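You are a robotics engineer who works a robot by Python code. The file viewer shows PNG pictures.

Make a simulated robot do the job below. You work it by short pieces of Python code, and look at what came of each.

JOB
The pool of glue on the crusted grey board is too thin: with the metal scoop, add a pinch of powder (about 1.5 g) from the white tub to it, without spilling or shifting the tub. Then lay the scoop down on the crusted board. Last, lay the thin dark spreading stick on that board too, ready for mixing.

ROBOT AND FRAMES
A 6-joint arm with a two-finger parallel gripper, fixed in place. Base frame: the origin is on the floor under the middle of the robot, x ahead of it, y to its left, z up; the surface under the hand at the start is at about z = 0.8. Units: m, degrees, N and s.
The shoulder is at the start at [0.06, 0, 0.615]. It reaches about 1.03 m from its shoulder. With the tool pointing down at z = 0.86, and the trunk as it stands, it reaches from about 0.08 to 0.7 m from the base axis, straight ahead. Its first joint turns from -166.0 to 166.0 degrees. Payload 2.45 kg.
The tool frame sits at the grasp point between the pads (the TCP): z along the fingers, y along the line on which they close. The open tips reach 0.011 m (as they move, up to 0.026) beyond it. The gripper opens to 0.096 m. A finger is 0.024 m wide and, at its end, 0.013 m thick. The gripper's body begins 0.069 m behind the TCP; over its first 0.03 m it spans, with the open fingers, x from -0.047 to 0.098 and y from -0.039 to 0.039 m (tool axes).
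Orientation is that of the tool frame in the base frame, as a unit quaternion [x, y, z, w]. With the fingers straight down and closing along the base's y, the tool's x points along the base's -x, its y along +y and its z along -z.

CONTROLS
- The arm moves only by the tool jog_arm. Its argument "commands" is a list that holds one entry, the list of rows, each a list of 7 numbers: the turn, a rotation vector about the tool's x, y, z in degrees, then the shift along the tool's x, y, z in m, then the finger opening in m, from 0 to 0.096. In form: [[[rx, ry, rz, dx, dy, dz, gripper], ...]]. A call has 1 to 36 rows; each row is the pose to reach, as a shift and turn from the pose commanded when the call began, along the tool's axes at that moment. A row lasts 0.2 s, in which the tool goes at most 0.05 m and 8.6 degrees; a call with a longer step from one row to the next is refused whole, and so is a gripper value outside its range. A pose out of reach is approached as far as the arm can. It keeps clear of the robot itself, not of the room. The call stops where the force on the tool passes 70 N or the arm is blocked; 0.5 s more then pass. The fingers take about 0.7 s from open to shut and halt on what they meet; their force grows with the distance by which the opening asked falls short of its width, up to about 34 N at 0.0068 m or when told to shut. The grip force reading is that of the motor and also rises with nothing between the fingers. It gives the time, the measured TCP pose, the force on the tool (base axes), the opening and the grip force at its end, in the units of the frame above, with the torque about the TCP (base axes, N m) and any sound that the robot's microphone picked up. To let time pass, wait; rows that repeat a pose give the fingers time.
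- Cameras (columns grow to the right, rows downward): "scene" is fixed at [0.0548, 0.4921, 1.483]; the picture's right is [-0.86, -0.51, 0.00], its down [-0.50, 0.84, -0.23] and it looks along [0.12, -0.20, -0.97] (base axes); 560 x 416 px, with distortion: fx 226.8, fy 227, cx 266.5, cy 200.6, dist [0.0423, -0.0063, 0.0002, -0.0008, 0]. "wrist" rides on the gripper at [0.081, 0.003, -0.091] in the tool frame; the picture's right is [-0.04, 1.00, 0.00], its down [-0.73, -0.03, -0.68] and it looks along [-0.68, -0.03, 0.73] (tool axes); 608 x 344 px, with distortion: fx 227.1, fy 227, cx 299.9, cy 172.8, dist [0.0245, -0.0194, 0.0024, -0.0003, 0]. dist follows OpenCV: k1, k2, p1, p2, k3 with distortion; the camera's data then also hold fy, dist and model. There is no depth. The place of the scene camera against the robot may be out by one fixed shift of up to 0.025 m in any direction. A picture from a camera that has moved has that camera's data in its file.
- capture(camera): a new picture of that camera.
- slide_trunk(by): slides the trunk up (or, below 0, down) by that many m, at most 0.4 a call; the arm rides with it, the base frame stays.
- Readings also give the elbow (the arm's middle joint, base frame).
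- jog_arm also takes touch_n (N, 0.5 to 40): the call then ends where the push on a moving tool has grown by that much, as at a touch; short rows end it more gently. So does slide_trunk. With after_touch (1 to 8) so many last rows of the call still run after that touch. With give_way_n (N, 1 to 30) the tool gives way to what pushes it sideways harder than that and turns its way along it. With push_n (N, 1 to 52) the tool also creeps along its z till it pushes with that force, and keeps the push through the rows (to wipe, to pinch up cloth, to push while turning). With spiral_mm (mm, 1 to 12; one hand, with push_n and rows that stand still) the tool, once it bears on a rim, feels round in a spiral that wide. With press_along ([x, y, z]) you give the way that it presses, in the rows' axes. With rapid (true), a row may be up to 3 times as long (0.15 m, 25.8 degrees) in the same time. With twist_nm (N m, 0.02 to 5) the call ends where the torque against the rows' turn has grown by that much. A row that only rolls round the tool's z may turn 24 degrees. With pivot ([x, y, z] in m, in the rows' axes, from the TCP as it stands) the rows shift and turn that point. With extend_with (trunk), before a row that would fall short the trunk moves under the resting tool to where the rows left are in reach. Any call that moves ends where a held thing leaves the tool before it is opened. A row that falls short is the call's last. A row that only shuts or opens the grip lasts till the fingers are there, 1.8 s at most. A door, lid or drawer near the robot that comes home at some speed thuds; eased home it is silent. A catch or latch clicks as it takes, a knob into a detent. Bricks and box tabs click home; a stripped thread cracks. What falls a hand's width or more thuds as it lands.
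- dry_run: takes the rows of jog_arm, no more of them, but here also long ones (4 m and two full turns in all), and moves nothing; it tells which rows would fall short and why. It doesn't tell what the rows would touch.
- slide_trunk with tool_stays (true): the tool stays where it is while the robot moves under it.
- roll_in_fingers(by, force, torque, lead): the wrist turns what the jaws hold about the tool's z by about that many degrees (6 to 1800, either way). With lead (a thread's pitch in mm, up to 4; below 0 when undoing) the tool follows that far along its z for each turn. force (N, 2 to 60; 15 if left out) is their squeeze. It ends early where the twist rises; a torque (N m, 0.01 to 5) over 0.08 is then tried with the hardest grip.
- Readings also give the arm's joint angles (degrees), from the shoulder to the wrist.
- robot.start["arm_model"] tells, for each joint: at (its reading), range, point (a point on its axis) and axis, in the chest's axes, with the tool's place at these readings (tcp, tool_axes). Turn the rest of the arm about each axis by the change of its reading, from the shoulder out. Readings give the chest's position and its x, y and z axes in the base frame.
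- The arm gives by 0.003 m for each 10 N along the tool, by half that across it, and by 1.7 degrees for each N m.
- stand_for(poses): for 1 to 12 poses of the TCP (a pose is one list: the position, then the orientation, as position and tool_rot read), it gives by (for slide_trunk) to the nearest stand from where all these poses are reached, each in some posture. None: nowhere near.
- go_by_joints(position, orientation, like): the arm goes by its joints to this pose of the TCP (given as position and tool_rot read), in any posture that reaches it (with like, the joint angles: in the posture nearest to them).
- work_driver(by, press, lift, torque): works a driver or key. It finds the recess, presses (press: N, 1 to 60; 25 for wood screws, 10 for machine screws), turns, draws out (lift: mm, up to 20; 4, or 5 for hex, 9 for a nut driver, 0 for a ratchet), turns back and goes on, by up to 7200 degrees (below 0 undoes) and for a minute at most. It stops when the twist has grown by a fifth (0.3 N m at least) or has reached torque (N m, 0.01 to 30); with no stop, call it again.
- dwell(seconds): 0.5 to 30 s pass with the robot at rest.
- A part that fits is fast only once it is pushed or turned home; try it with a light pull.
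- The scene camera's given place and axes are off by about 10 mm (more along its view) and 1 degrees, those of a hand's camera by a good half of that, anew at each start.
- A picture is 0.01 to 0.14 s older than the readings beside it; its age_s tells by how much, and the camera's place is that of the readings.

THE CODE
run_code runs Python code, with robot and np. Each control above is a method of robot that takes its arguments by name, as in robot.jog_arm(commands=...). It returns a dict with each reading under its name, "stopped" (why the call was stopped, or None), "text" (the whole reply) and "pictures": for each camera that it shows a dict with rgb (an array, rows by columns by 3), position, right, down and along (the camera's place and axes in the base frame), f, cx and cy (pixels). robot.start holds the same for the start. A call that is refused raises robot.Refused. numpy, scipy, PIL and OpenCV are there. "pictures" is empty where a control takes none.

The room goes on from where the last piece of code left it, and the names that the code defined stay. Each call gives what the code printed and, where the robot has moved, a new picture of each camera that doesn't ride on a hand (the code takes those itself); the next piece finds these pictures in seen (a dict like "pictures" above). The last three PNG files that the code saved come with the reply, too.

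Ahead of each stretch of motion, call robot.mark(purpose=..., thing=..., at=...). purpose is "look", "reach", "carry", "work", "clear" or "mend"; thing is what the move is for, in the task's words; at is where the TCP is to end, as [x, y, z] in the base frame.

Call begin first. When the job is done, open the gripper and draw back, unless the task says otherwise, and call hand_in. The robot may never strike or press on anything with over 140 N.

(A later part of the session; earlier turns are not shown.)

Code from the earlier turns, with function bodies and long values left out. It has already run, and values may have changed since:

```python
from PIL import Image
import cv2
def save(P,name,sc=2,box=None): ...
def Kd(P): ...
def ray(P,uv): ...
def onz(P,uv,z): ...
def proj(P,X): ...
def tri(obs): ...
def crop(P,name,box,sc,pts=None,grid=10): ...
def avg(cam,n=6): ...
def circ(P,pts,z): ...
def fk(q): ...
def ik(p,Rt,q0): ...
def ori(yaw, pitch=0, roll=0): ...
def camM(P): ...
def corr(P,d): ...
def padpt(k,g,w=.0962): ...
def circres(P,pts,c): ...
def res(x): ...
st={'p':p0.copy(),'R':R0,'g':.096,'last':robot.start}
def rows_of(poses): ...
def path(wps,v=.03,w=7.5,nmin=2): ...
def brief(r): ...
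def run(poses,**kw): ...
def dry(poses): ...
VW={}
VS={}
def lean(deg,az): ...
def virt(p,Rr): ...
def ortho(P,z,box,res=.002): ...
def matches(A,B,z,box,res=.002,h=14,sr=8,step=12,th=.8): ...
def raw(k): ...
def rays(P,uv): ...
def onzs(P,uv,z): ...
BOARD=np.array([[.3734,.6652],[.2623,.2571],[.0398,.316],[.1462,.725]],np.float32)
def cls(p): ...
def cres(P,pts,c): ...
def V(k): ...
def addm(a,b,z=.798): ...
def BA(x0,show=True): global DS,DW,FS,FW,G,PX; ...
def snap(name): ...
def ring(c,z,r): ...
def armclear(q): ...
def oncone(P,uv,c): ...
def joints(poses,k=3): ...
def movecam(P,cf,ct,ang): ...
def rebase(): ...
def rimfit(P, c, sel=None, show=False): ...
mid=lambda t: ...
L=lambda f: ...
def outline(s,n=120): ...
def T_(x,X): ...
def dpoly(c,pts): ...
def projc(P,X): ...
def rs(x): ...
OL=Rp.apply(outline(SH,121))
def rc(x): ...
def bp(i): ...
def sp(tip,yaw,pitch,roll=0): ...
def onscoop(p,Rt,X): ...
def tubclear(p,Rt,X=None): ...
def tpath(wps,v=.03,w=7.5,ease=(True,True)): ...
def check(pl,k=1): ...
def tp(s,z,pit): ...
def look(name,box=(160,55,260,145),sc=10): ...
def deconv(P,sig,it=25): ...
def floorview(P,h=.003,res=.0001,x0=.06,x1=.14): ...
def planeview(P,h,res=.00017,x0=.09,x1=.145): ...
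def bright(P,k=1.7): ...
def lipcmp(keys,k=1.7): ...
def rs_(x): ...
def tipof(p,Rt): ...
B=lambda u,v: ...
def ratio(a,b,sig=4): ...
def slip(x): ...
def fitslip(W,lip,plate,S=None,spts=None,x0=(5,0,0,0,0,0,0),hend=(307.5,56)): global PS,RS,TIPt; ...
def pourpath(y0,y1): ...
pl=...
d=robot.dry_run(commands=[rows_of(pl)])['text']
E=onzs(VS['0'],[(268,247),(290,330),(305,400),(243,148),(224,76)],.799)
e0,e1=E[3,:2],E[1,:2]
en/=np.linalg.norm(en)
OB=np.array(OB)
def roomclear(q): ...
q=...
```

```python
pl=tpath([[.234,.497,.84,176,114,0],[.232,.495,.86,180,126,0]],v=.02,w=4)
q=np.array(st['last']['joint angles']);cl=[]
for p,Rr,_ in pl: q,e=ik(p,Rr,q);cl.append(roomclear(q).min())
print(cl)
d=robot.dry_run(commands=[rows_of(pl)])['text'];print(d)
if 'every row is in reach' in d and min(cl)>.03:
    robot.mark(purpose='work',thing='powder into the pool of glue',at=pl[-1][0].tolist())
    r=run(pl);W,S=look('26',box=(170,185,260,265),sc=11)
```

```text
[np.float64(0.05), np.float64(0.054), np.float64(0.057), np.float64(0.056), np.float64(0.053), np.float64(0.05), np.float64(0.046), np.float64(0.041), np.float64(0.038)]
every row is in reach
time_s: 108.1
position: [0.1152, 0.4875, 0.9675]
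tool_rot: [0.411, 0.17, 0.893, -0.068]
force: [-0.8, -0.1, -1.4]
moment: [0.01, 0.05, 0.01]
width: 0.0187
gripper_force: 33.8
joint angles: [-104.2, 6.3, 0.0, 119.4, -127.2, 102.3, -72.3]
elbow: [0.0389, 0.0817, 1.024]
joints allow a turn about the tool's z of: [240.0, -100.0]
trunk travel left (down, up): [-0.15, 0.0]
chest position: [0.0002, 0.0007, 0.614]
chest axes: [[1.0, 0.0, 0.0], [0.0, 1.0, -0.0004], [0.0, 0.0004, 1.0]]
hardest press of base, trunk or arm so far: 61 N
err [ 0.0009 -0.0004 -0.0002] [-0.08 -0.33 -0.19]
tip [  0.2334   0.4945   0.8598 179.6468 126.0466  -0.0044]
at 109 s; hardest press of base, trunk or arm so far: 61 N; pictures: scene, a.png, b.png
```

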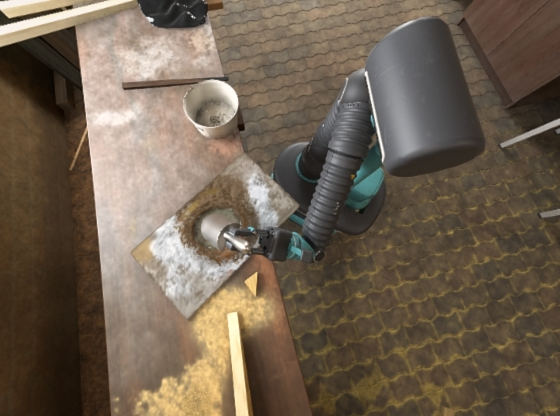

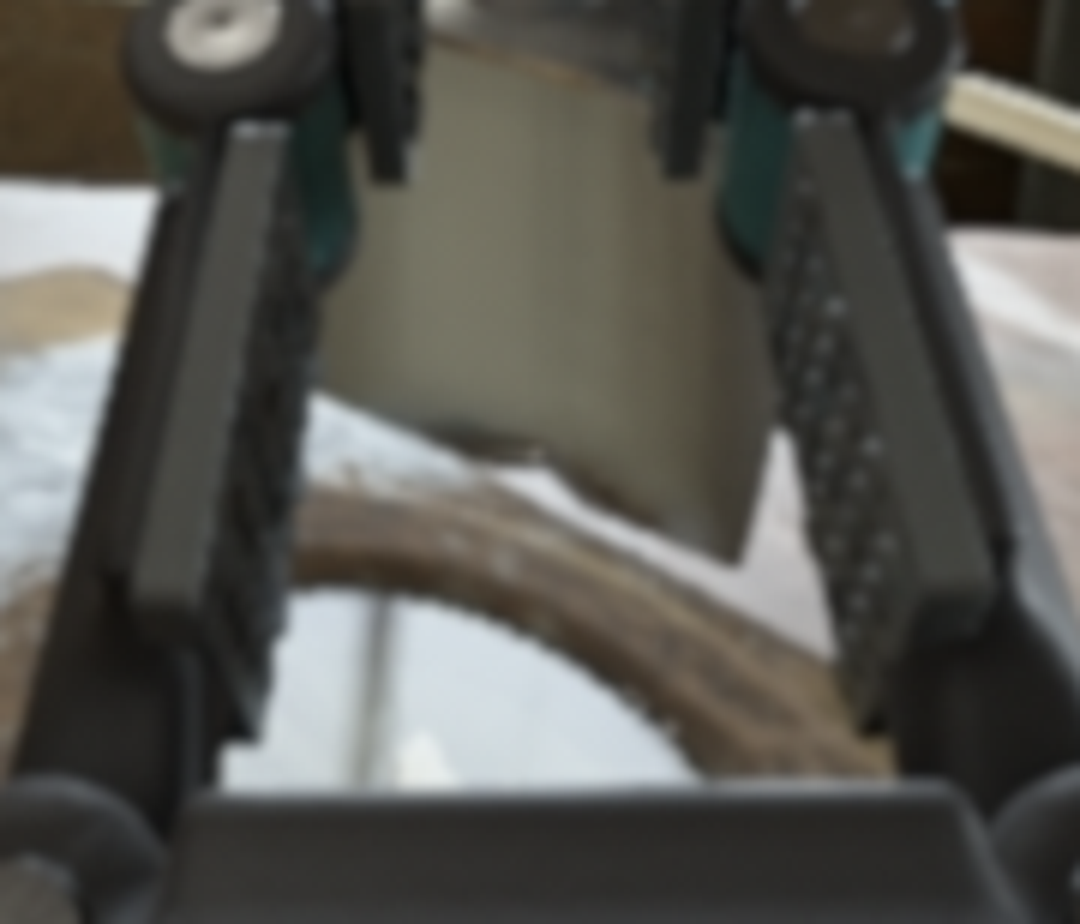

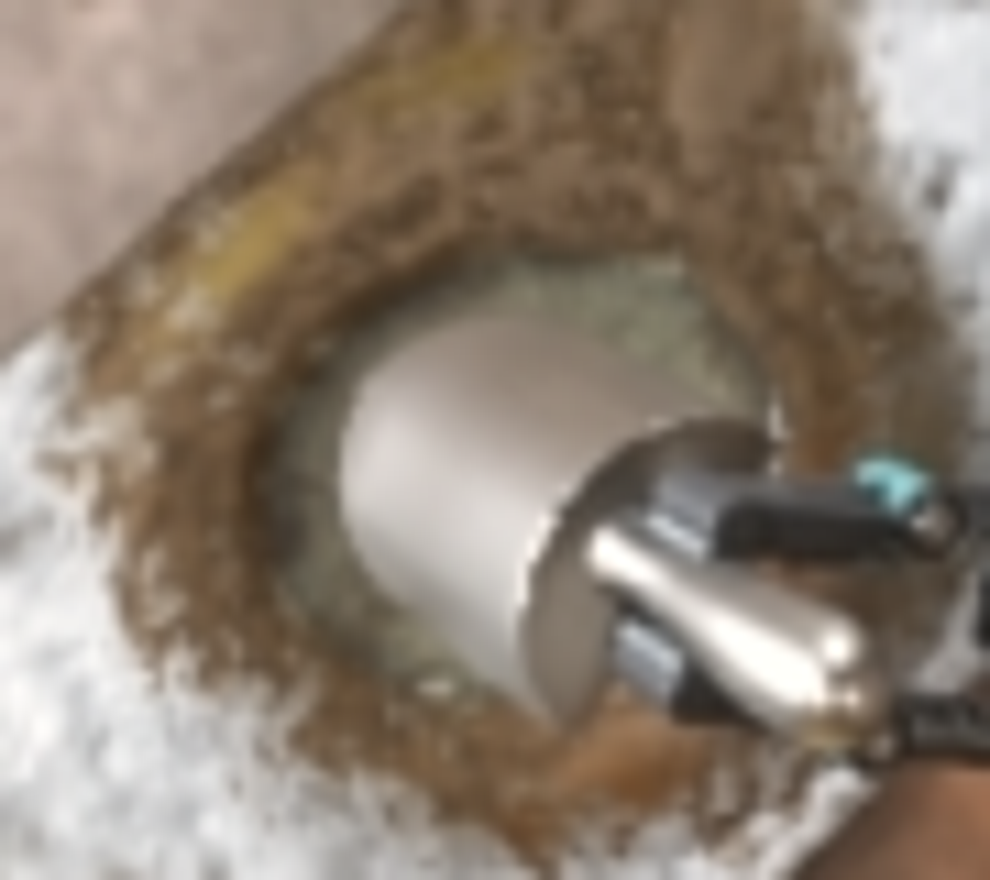

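```python
pl=tpath([[.238,.495,.85,174,110,0],[.252,.492,.85,163,72,0]],v=.02,w=7)
print(proj(virt(*pl[-1][:2]),[[.204,.482,.812],[.22,.5,.812],[.235,.5,.812]]))
q=np.array(st['last']['joint angles']);cl=[]
for p,Rr,_ in pl: q,e=ik(p,Rr,q);cl.append(roomclear(q).min())
d=robot.dry_run(commands=[rows_of(pl)])['text'];print(d,min(cl))
if 'every row is in reach' in d and min(cl)>.03:
    robot.mark(purpose='carry',thing='metal scoop',at=pl[-1][0].tolist())
    r=run(pl);W,S=look('27',box=(170,185,260,265),sc=11)
```

```text
[[316.5362 328.458 ]
 [300.5882 309.7129]
 [301.3416 294.3774]]
every row is in reach 0.044
time_s: 111.2
position: [0.2664, 0.4806, 1.0088]
tool_rot: [0.781, 0.004, 0.622, -0.048]
force: [-0.2, 0.1, -1.1]
moment: [0.0, 0.05, 0.02]
width: 0.0187
gripper_force: 33.6
joint angles: [-91.0, 5.2, 0.0, 85.9, -77.2, 86.1, -85.5]
elbow: [0.0572, 0.0767, 1.0249]
joints allow a turn about the tool's z of: [250.0, -80.0]
trunk travel left (down, up): [-0.15, 0.0]
chest position: [0.0002, 0.0007, 0.614]
chest axes: [[1.0, 0.0, -0.0001], [0.0, 1.0, -0.0003], [0.0001, 0.0003, 1.0]]
hardest press of base, trunk or arm so far: 61 N
err [-0.0007  0.0006  0.0003] [-0.04 -0.18 -0.03]
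tip [  0.2527   0.4928   0.8515 163.072   71.8277   0.0975]
at 111 s; hardest press of base, trunk or arm so far: 61 N; pictures: scene, a.png, b.png
```

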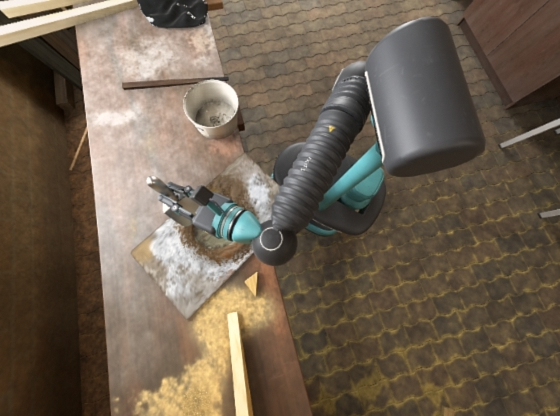

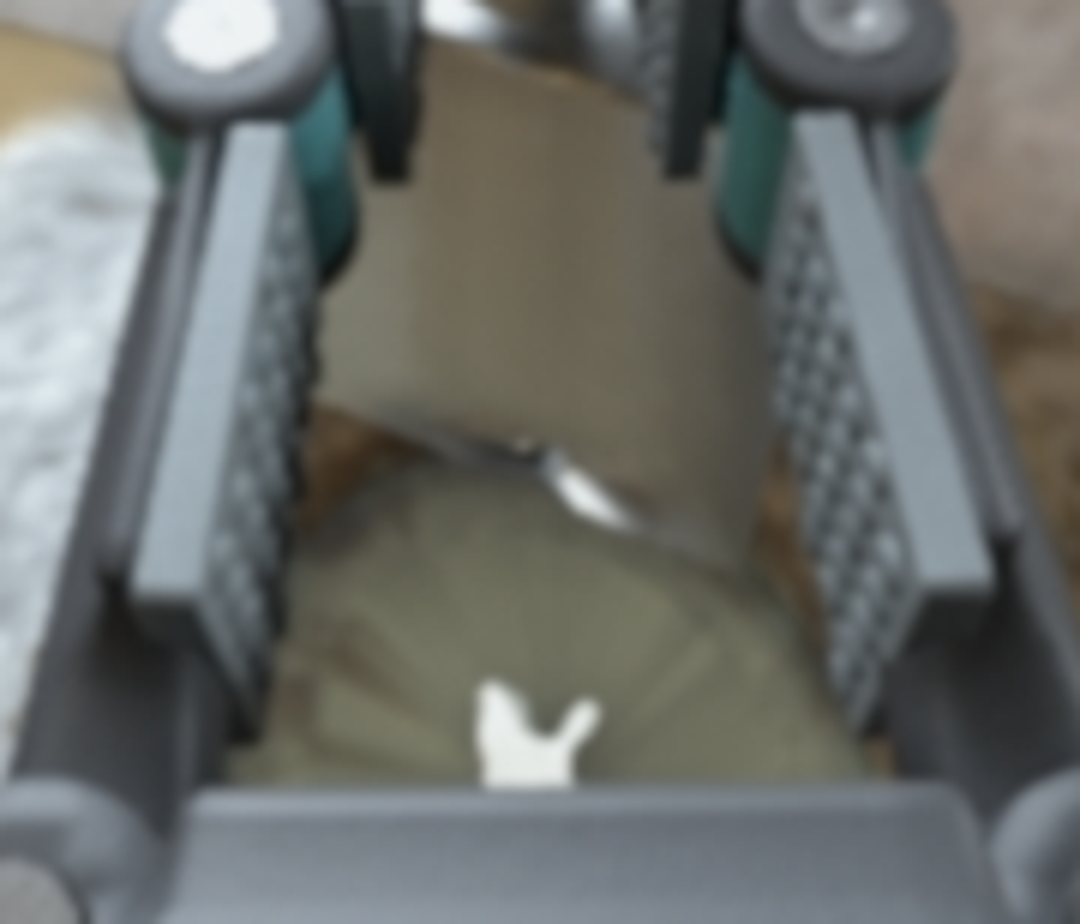

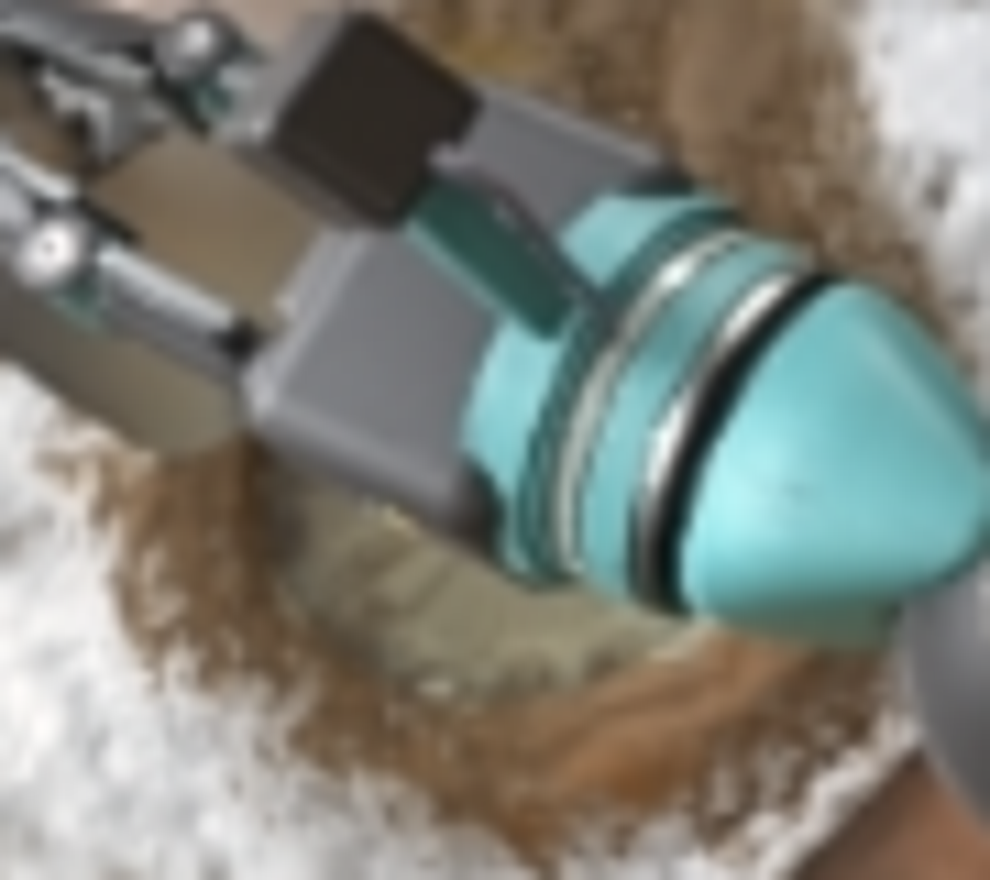

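```python
pl=tpath([[.255,.49,.842,165,48,0],[.25,.49,.828,170,22,0]],v=.02,w=6)
print(proj(virt(*pl[-1][:2]),[[.195,.482,.815],[.22,.5,.812],[.235,.5,.812]]));check(pl,4)
d=robot.dry_run(commands=[rows_of(pl)])['text'];print(d)
if 'every row is in reach' in d:
    pl=tpath([[.255,.49,.85,165,48,0],[.25,.49,.845,170,24,0]],v=.02,w=6)
    print(proj(virt(*pl[-1][:2]),[[.195,.482,.815],[.22,.5,.812],[.235,.5,.812]]))
    d=robot.dry_run(commands=[rows_of(pl)])['text'];print(d)
if 'every row is in reach' in d:
    robot.mark(purpose='carry',thing='metal scoop',at=pl[-1][0].tolist())
    r=run(pl);W,S=look('28',box=(185,195,255,255),sc=15)
    Image.fromarray(np.hstack([ortho(P,.812,(.18,.24,.46,.52),.0001)[0][:600,:600] for P in (deconv(VW['27'],1,10),deconv(W,1,10),S)])).save('c.png')
```

```text
[[316.9167 307.2642]
 [302.6443 283.4303]
 [302.4655 272.3157]]
0 [  0.253   0.492   0.849 163.104  69.378   0.   ] [-90.   5.   0.  85. -75.  85. -86.] 0.0 [0.294 0.302] 1.025 scoop 0.2115 body 0.242 low 0.8493
4 [  0.255   0.49    0.842 165.142  46.82    0.   ] [-77.   3.   0.  82. -50.  74. -95.] 0.0 [0.291 0.275] 1.028 scoop 0.1776 body 0.198 low 0.8415
8 [  0.251   0.49    0.83  169.371  24.551   0.   ] [ -63.    4.    0.   80.  -21.   67. -110.] 0.0 [0.277 0.23 ] 1.026 scoop 0.1593 body 0.158 low 0.8286
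9 [  0.25    0.49    0.828 170.     22.      0.   ] [ -61.    5.    0.   80.  -17.   67. -112.] 0.0 [0.274 0.223] 1.026 scoop 0.1591 body 0.154 low 0.8265
every row is in reach
[[320.026  298.024 ]
 [306.6196 275.1559]
 [306.6295 264.2798]]
every row is in reach
time_s: 113.6
position: [0.3774, 0.4604, 0.9376]
tool_rot: [0.953, -0.032, 0.259, -0.157]
force: [0.6, 0.1, -1.7]
moment: [0.03, -0.03, 0.0]
width: 0.0187
gripper_force: 33.8
joint angles: [-62.6, 4.5, 0.0, 77.6, -19.9, 68.5, -111.1]
elbow: [0.0926, 0.0642, 1.0286]
joints allow a turn about the tool's z of: [280.0, -60.0]
trunk travel left (down, up): [-0.15, 0.0]
chest position: [0.0002, 0.0007, 0.614]
chest axes: [[1.0, 0.0, -0.0001], [0.0, 1.0, -0.0003], [0.0001, 0.0003, 1.0]]
hardest press of base, trunk or arm so far: 61 N
err [ 0.0008 -0.0001 -0.0001] [ 0.29 -0.51 -0.13]
tip [  0.2521   0.4916   0.8432 169.8852  24.3277  -0.3605]
at 114 s; hardest press of base, trunk or arm so far: 61 N; pictures: scene, a.png, b.png, c.png
```

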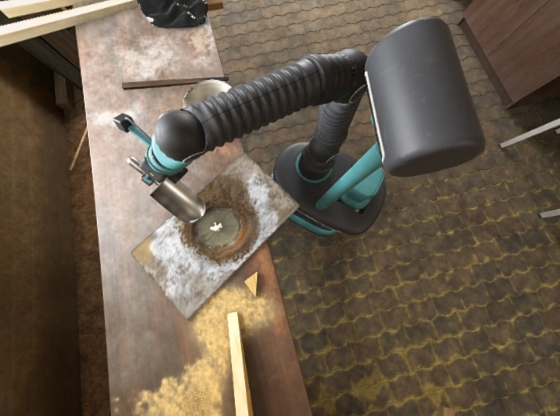

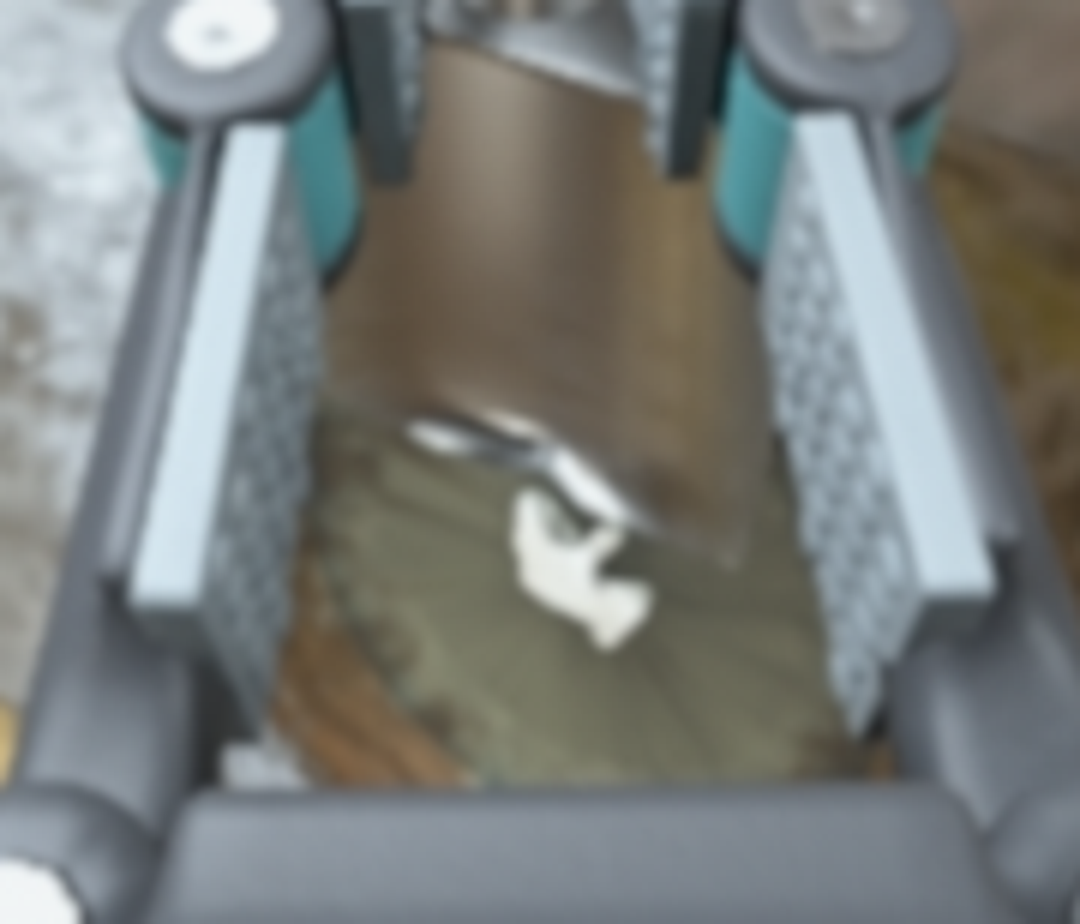

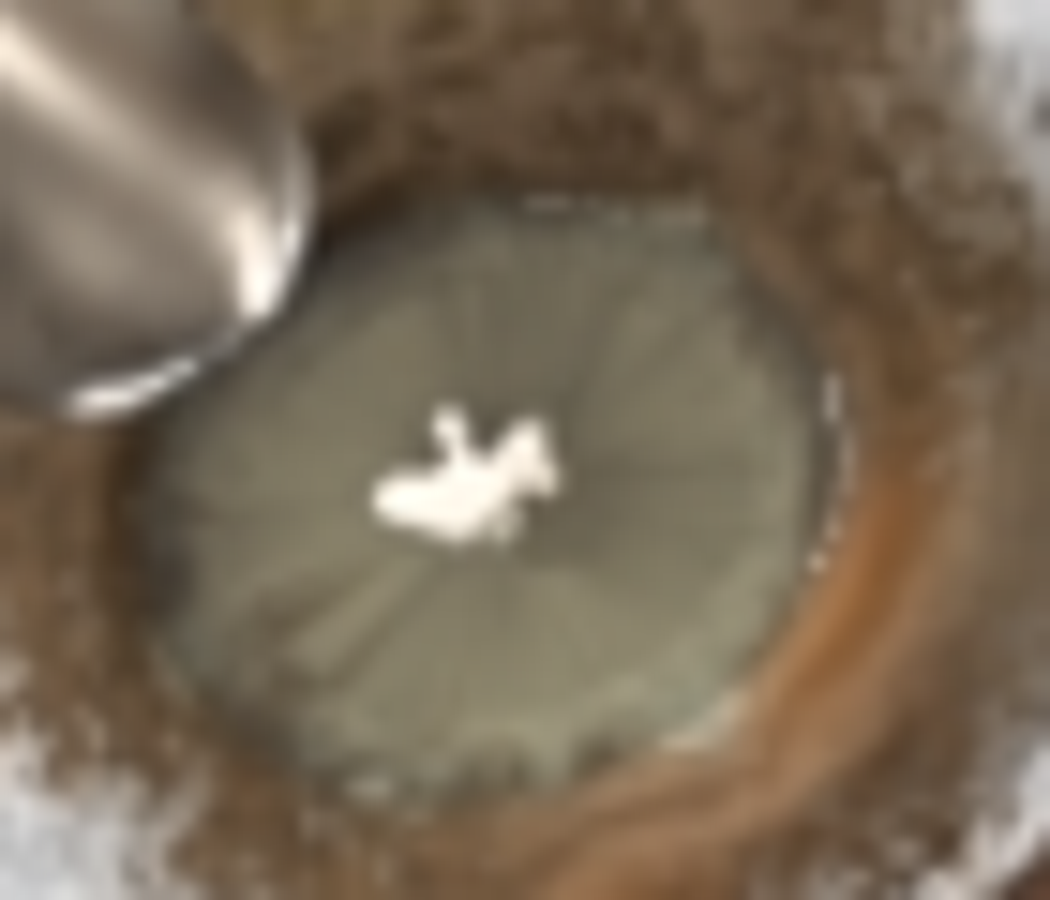

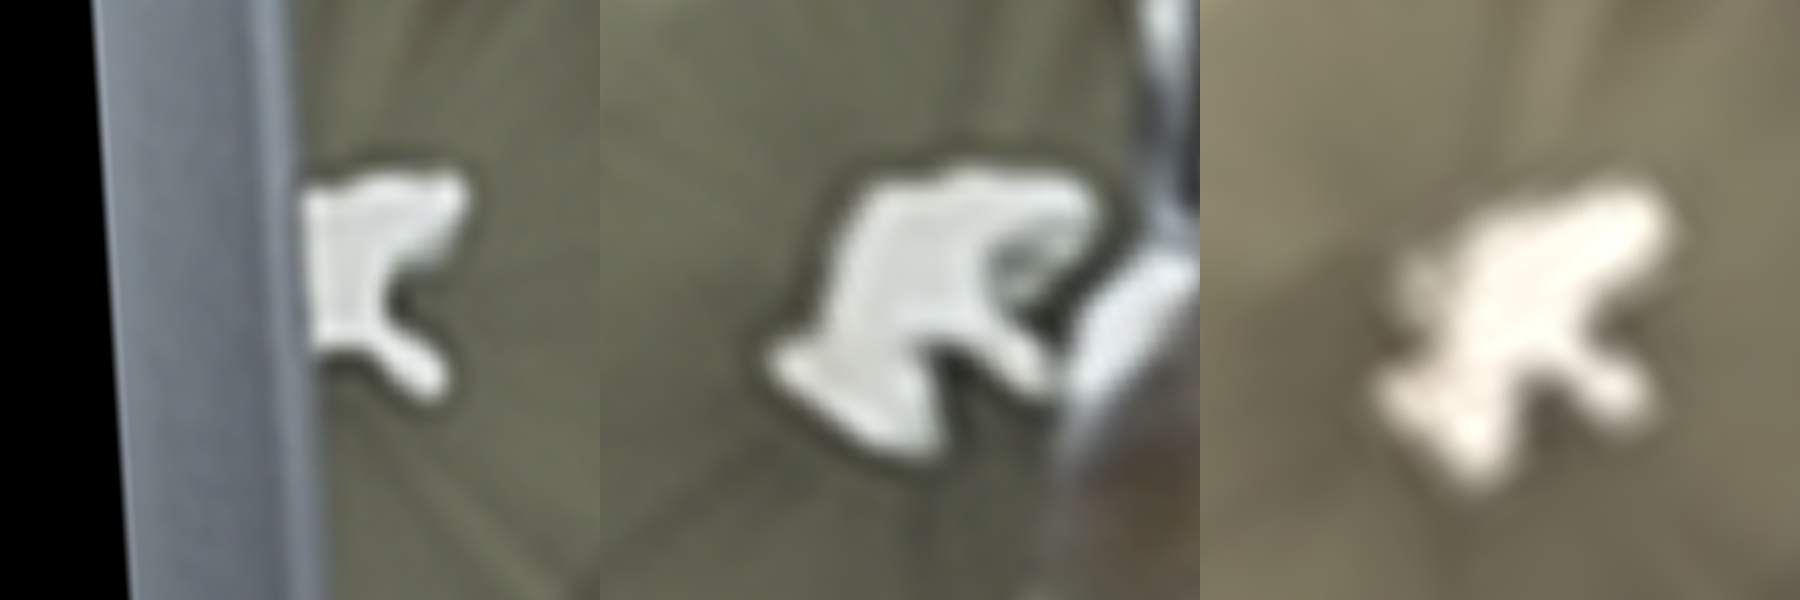

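```python
W=VW['28'];S=VS['28'];W['rgb']=avg('wrist',16)['rgb'];S['rgb']=avg('scene',16)['rgb']
def bpp(i,a=1.2,b=6):
    g=np.log(i.astype(np.float32).mean(2)+10);return cv2.GaussianBlur(g,(0,0),a)-cv2.GaussianBlur(g,(0,0),b)
def align(k,ref=VS['0']):
    ms=matches(ref,VW[k],.8044,(.03,.40,.28,.70),res=.0015,h=12,sr=7,step=8,th=.85)
    ms=[m for m in ms if cv2.pointPolygonTest(BOARD,(float(m[2][0]),float(m[2][1])),True)>.02 and .08<np.hypot(m[2][0]-.209,m[2][1]-.487)<.15]
    d=np.median([m[3] for m in ms],0);print(k,len(ms),d,np.std([m[3] for m in ms],0));return dict(VW[k],position=VW[k]['position']-d)
A={k:align(k) for k in ('19','27','28')}
# pool surface height from its texture
for k,bx in (('19',(.19,.25,.505,.535)),('19',(.17,.24,.44,.47)),('28',(.175,.215,.505,.53))):
    zs=np.arange(.80,.82,.0005);c=[]
    for z in zs:
        b2=(bx[0]-.01,bx[1]+.01,bx[2]-.01,bx[3]+.01)
        a,b=[bpp(np.minimum(ortho(P,z,b2,.001)[0],m),1.5,4)[10:-10,10:-10] for P,m in ((VS['0'],165),(A[k],135))];c.append(np.corrcoef(a.ravel(),b.ravel())[0,1])
    print(k,'pool z',zs[np.argmax(c)],round(max(c),2))
def mask(P,z):
    im=(ortho(P,z,(.185,.232,.465,.515),.0002)[0].astype(float)/255).mean(2)**2.2;lo=np.percentile(im,30);hi=np.percentile(im,96);return im>(lo+hi)/2
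for z in np.arange(.808,.82,.002):
    ms=[mask(P,z) for P in (S,A['28'])];print(round(z,3),[round(m.sum()*.0004,2) for m in ms],round((ms[0]&ms[1]).sum()/ms[0].sum(),2))
print('corner',tri([(S,(221.8,227.7)),(A['28'],(320.5,298))]),'\n',tri([(S,(220.5,222.3)),(A['28'],(328,288.5))]),'\n',tri([(S,(209.5,228)),(A['28'],(307.5,271.5)),(A['27'],(301.5,303.3))]))
Image.fromarray(np.vstack([np.hstack([ortho(P,z,(.185,.235,.465,.515),.00012)[0][:416,:416] for P in (deconv(A['19'],1,10),deconv(A['27'],1,10),deconv(A['28'],1,10),S)]) for z in (.809,.815)])).save('a.png')
g=deconv(W,1.0,15);g['rgb']=((g['rgb']/215.).clip(0,1)**4*255).astype(np.uint8);crop(g,'b.png',(295,262,340,305),22,grid=0)
```

```text
19 5 [-0.003   0.0036  0.    ] [0.0015 0.0004 0.    ]
27 13 [0.001  0.0035 0.    ] [0.0004 0.0014 0.    ]
28 24 [0.0013 0.0028 0.    ] [0.0004 0.0005 0.    ]
19 pool z 0.8054999999999994 0.89
19 pool z 0.8064999999999993 0.84
28 pool z 0.8064999999999993 0.77
0.808 [np.float64(3.61), np.float64(5.12)] 0.63
0.81 [np.float64(3.59), np.float64(4.91)] 0.79
0.812 [np.float64(3.57), np.float64(4.69)] 0.93
0.814 [np.float64(3.54), np.float64(4.48)] 0.94
0.816 [np.float64(3.51), np.float64(4.25)] 0.76
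0.818 [np.float64(3.5), np.float64(4.04)] 0.58
corner (array([0.1961, 0.481 , 0.8128]), [0.0008, 0.0008]) 
 (array([0.2087, 0.4714, 0.8094]), [0.0007, 0.0007]) 
 (array([0.2259, 0.4983, 0.8094]), [0.0015, 0.0003, 0.0012])
at 114 s; hardest press of base, trunk or arm so far: 61 N; pictures: a.png, b.png
```

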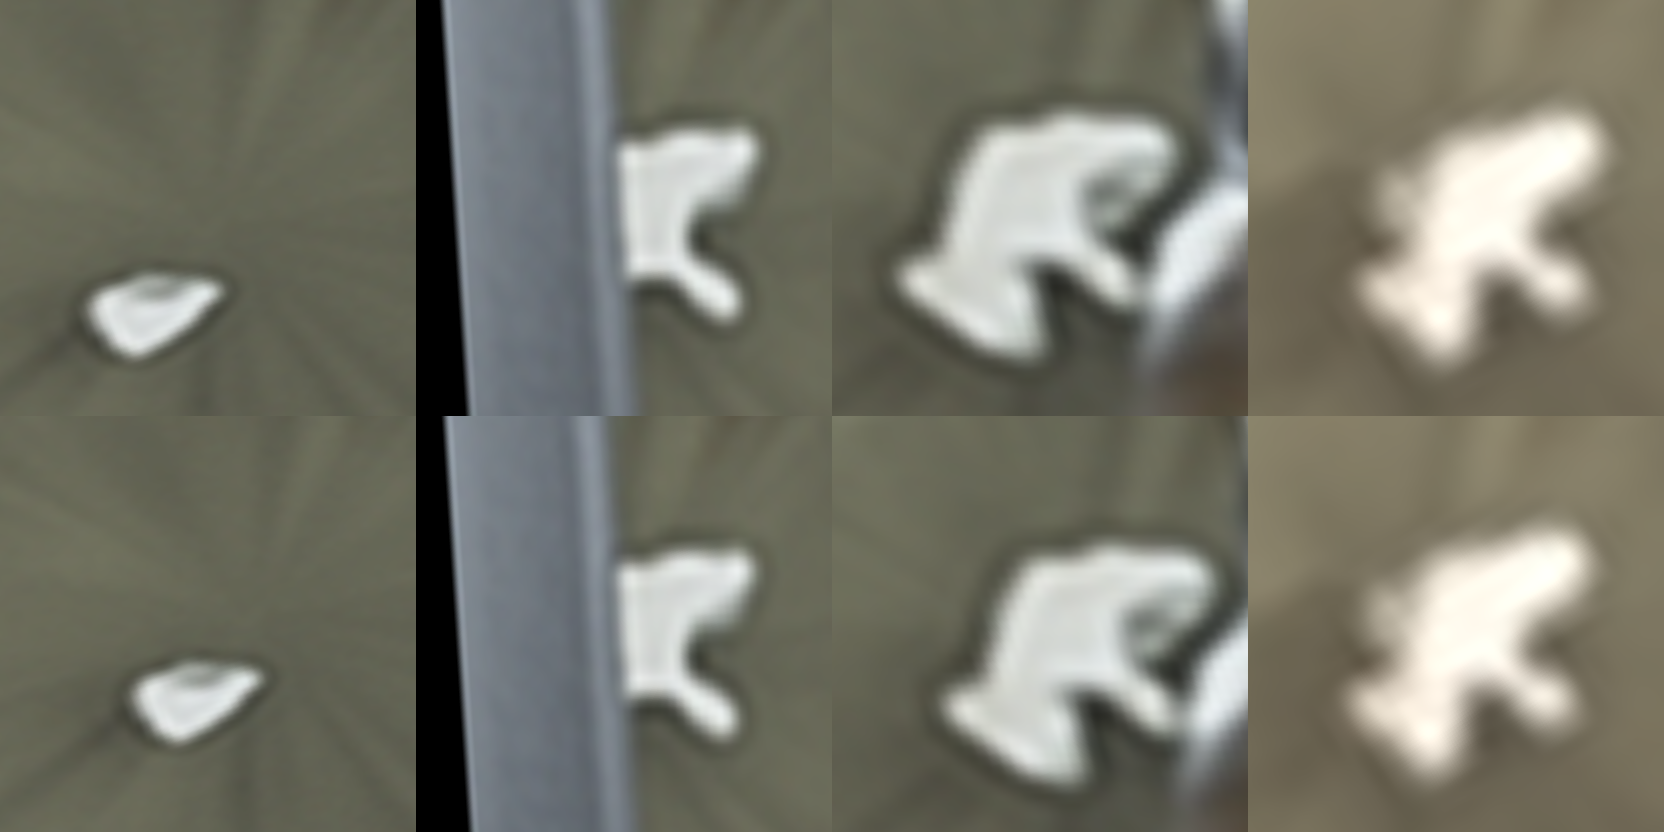

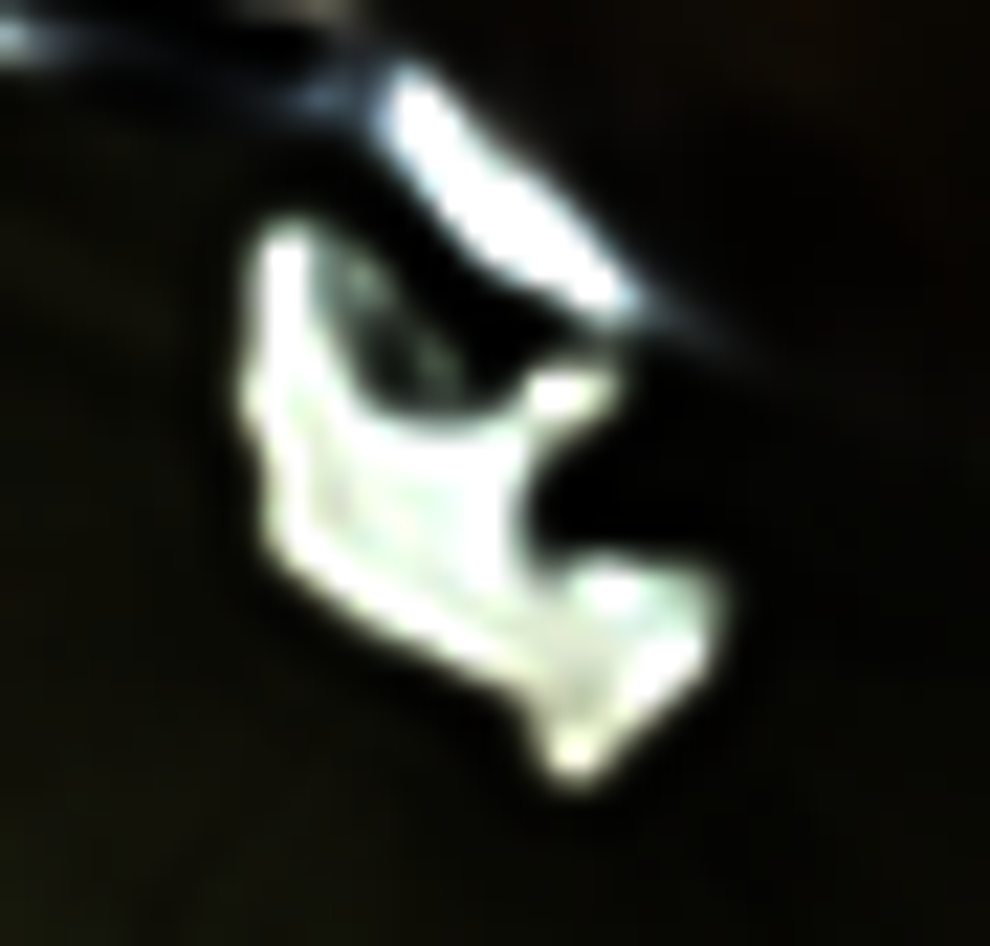

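```python
fitslip(W,[(273,256.5),(288,263),(321,275.5),(332,280.5),(341,284.5),(348,265)],[(294,195.5),(325,204.5)],x0=(17,0,0,5,0,0,0))
LT=np.r_[B(.336,.018)+[0,.003]]
pl=tpath([[.20,.565,.846,174,11,4],[*LT,.828,179,1,8]],v=.025,w=6);check(pl,3)
q,e=ik(pl[-1][0],pl[-1][1],st['last']['joint angles']);print(roomclear(q))
d=robot.dry_run(commands=[rows_of(pl)])['text'];print(d)
if 'every row is in reach' in d and roomclear(q)[1:].min()>.04:
    robot.mark(purpose='carry',thing='metal scoop',at=(pl[-1][0]-[0,0,.016]).tolist())
    r=run(pl);W,S=snap('29');print(tipof(W['pt'],W['Rt']));o=onscoop(W['pt'],W['Rt'],OL)
    crop(W,'a.png',(0,0,608,344),3,grid=50);crop(W,'b.png',(240,180,380,310),7,pts=proj(W,o));crop(S,'c.png',(120,190,270,330),7,grid=0)
```

```text
[17.5562  0.0012  0.0012  4.9768 -1.3838  0.      0.    ] [ 0.2  0.4  0.8 -0.6 -1.1 -1.4  1.1  1.2 -1.9 -0.4  1.2  1.2  1.  -1.4  0.   0. ]
tip [  0.2531   0.4917   0.842  169.712   24.948   -0.0149]
0 [  0.245   0.499   0.844 170.284  22.88    0.76 ] [ -63.    6.    0.   75.  -18.   70. -112.] 0.0 [0.268 0.232] 1.023 scoop 0.1715 body 0.171 low 0.8431
3 [  0.209   0.553   0.846 173.258  12.975   3.373] [ -64.   15.    0.   64.   -9.   78. -113.] 0.0 [0.228 0.213] 1.004 scoop 0.2329 body 0.224 low 0.8423
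6 [  0.171   0.602   0.841 176.437   5.413   5.997] [ -67.   25.    0.   52.   -3.   85. -112.] 0.0 [0.195 0.193] 0.975 scoop 0.295 body 0.28 low 0.8344
9 [  0.142   0.636   0.828 179.      1.      8.   ] [ -69.   32.    0.   43.    1.   90. -112.] 0.0 [0.181 0.182] 0.944 scoop 0.3425 body 0.321 low 0.8198
[0.069 0.084 0.057]
every row is in reach
time_s: 115.9
position: [0.297, 0.6325, 0.8621]
tool_rot: [0.992, 0.007, 0.045, -0.117]
force: [-0.5, 0.1, -0.7]
moment: [-0.01, -0.02, 0.02]
width: 0.0187
gripper_force: 33.8
joint angles: [-69.4, 32.3, 0.0, 43.7, 0.0, 89.6, -111.4]
elbow: [0.1491, 0.2399, 0.9459]
joints allow a turn about the tool's z of: [280.0, -60.0]
trunk travel left (down, up): [-0.15, 0.0]
chest position: [0.0002, 0.0007, 0.614]
chest axes: [[1.0, 0.0, 0.0], [0.0, 1.0, -0.0003], [0.0, 0.0003, 1.0]]
hardest press of base, trunk or arm so far: 61 N
err [-0.0003  0.0018 -0.001 ] [-0.04 -0.57 -0.33]
[  0.1406   0.6378   0.8265 178.7549   1.2473   8.0556]
at 116 s; hardest press of base, trunk or arm so far: 61 N; pictures: scene, a.png, b.png, c.png
```

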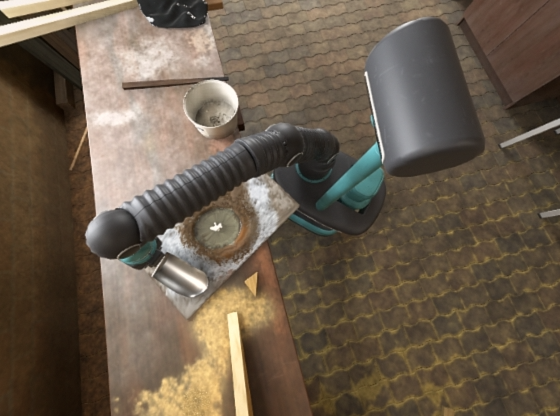

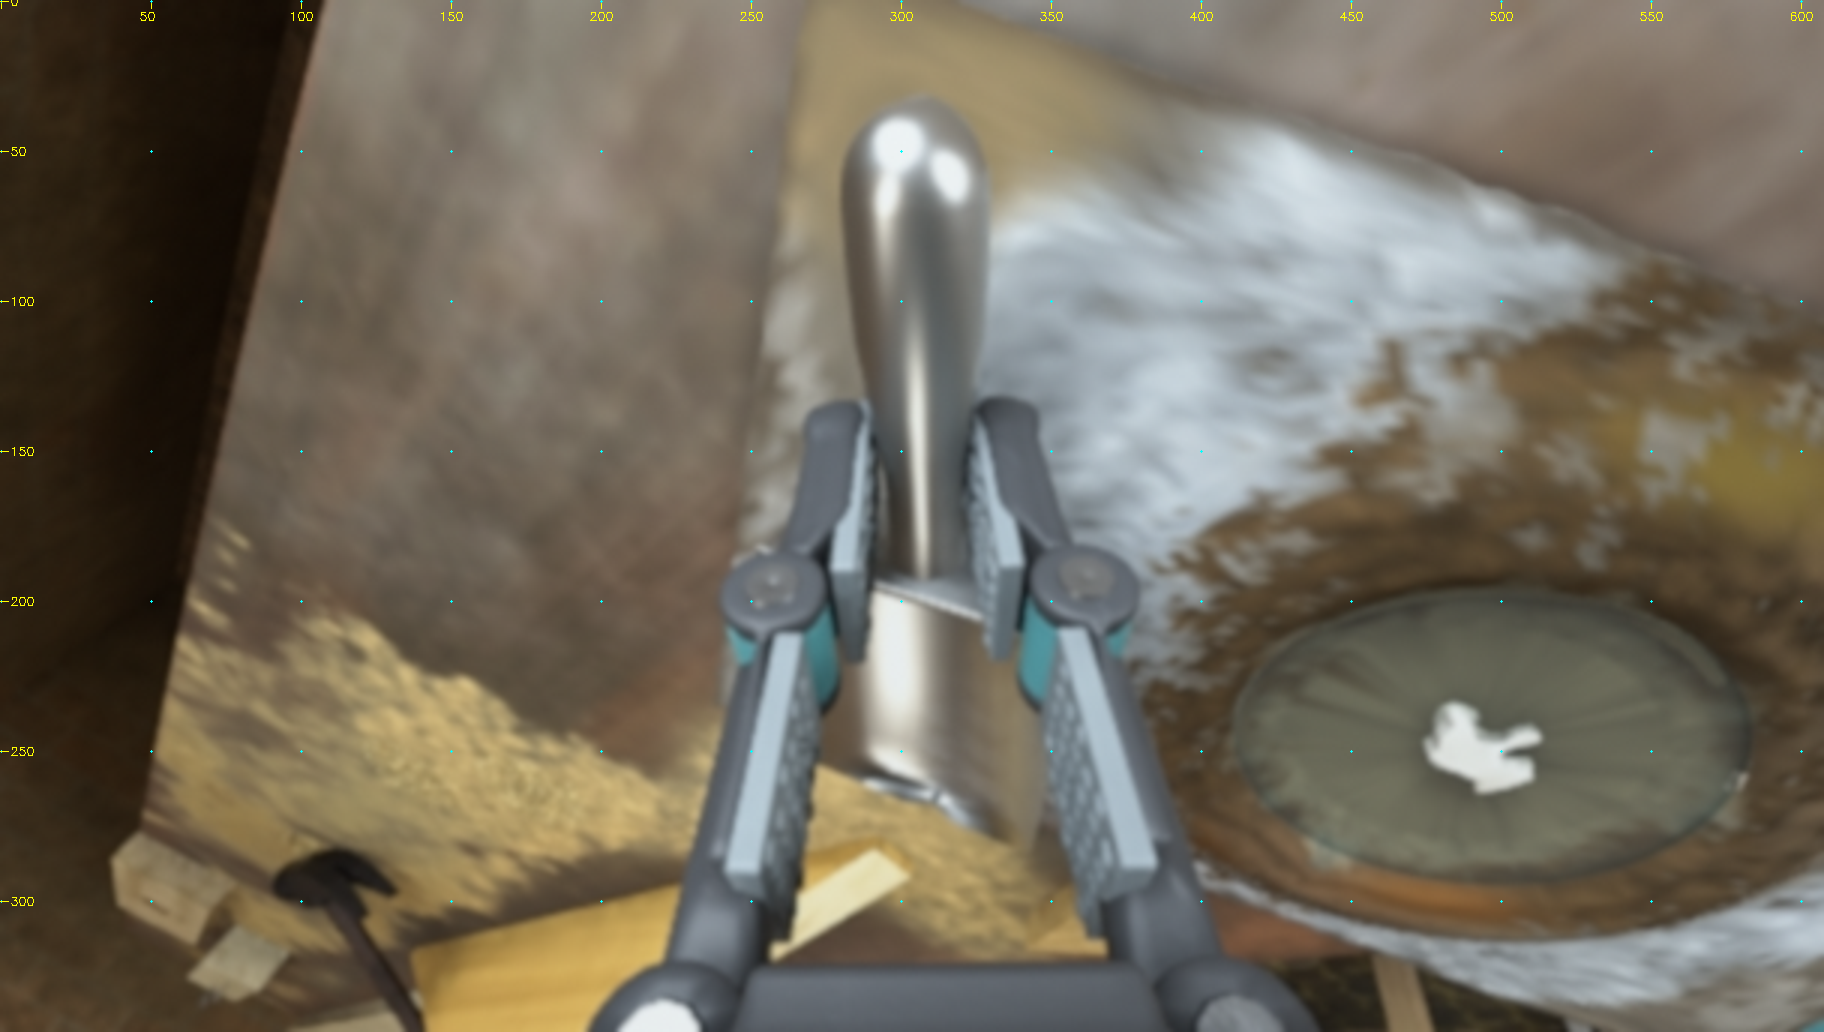

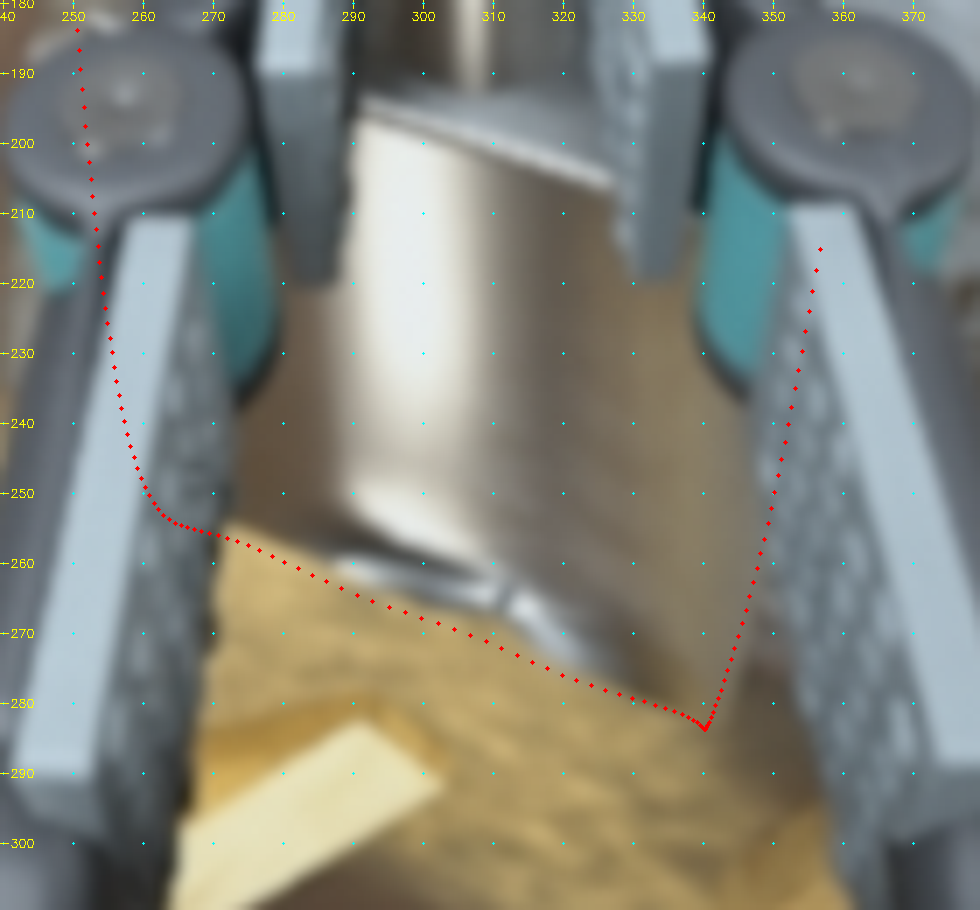

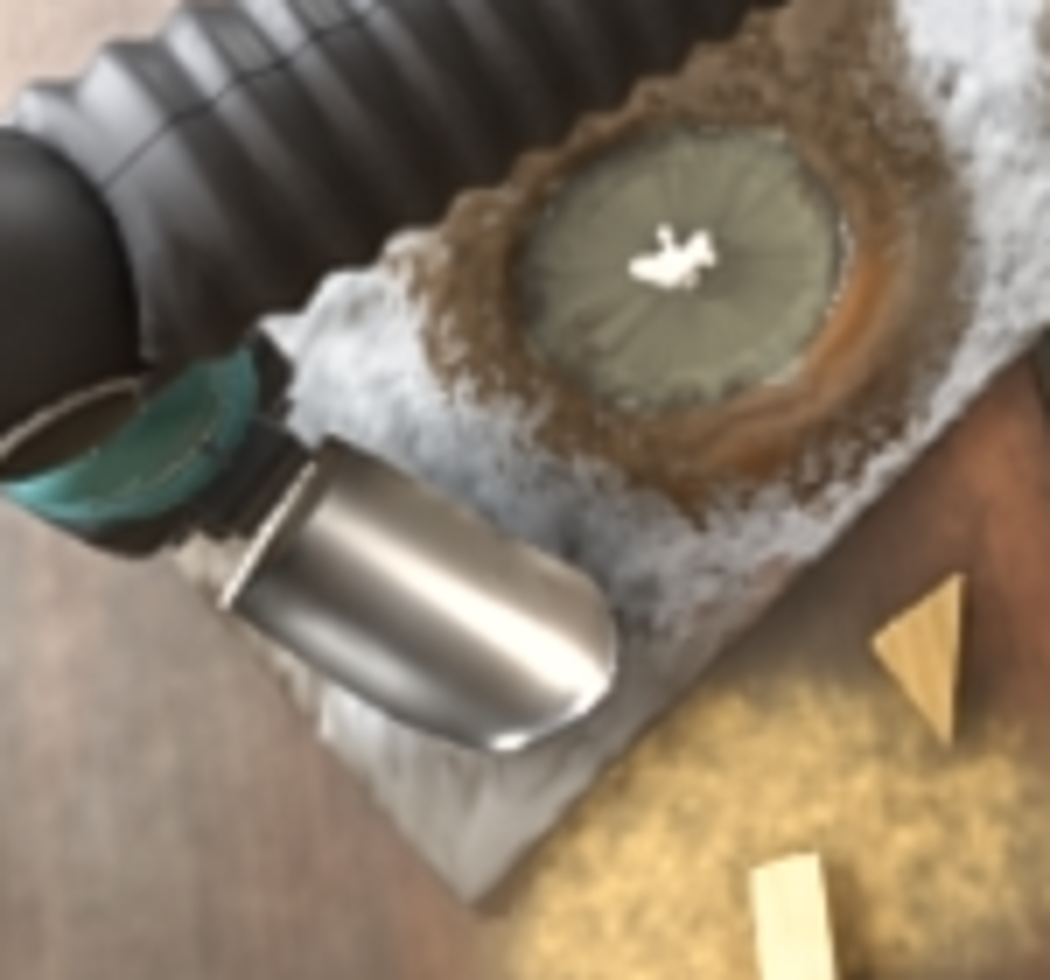

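```python
p_,R_,_=sp([*LT,.8118],179,0.2,8)
pl=path([(p_,R_,0)],v=.004)
robot.mark(purpose='carry',thing='metal scoop',at=p_.tolist())
r=run(pl,touch_n=3.5);W,S=snap('30');print(tipof(W['pt'],W['Rt']));o=onscoop(W['pt'],W['Rt'],OL)
crop(W,'b.png',(240,120,380,310),5,pts=proj(W,o))
```

```text
time_s: 117.9
position: [0.2998, 0.6307, 0.846]
tool_rot: [0.992, 0.005, 0.036, -0.117]
force: [0.0, 0.3, -1.1]
moment: [-0.03, -0.06, -0.01]
width: 0.0187
gripper_force: 33.7
joint angles: [-68.9, 31.6, 0.0, 47.3, 1.0, 87.1, -111.7]
elbow: [0.1485, 0.2331, 0.9493]
joints allow a turn about the tool's z of: [280.0, -60.0]
trunk travel left (down, up): [-0.15, 0.0]
chest position: [0.0002, 0.0007, 0.614]
chest axes: [[1.0, 0.0, 0.0], [0.0, 1.0, -0.0004], [0.0, 0.0004, 1.0]]
hardest press of base, trunk or arm so far: 61 N
stopped in row 6: the force on the tool changed by as much as was asked; the commanded pose now lies on the row's line, as far along as the tool got
err [0.002  0.     0.0013] [-0.06 -0.31 -0.44]
[  0.1432   0.6383   0.8139 178.6968   0.2686   8.0482]
at 118 s; hardest press of base, trunk or arm so far: 61 N; pictures: scene, b.png
```

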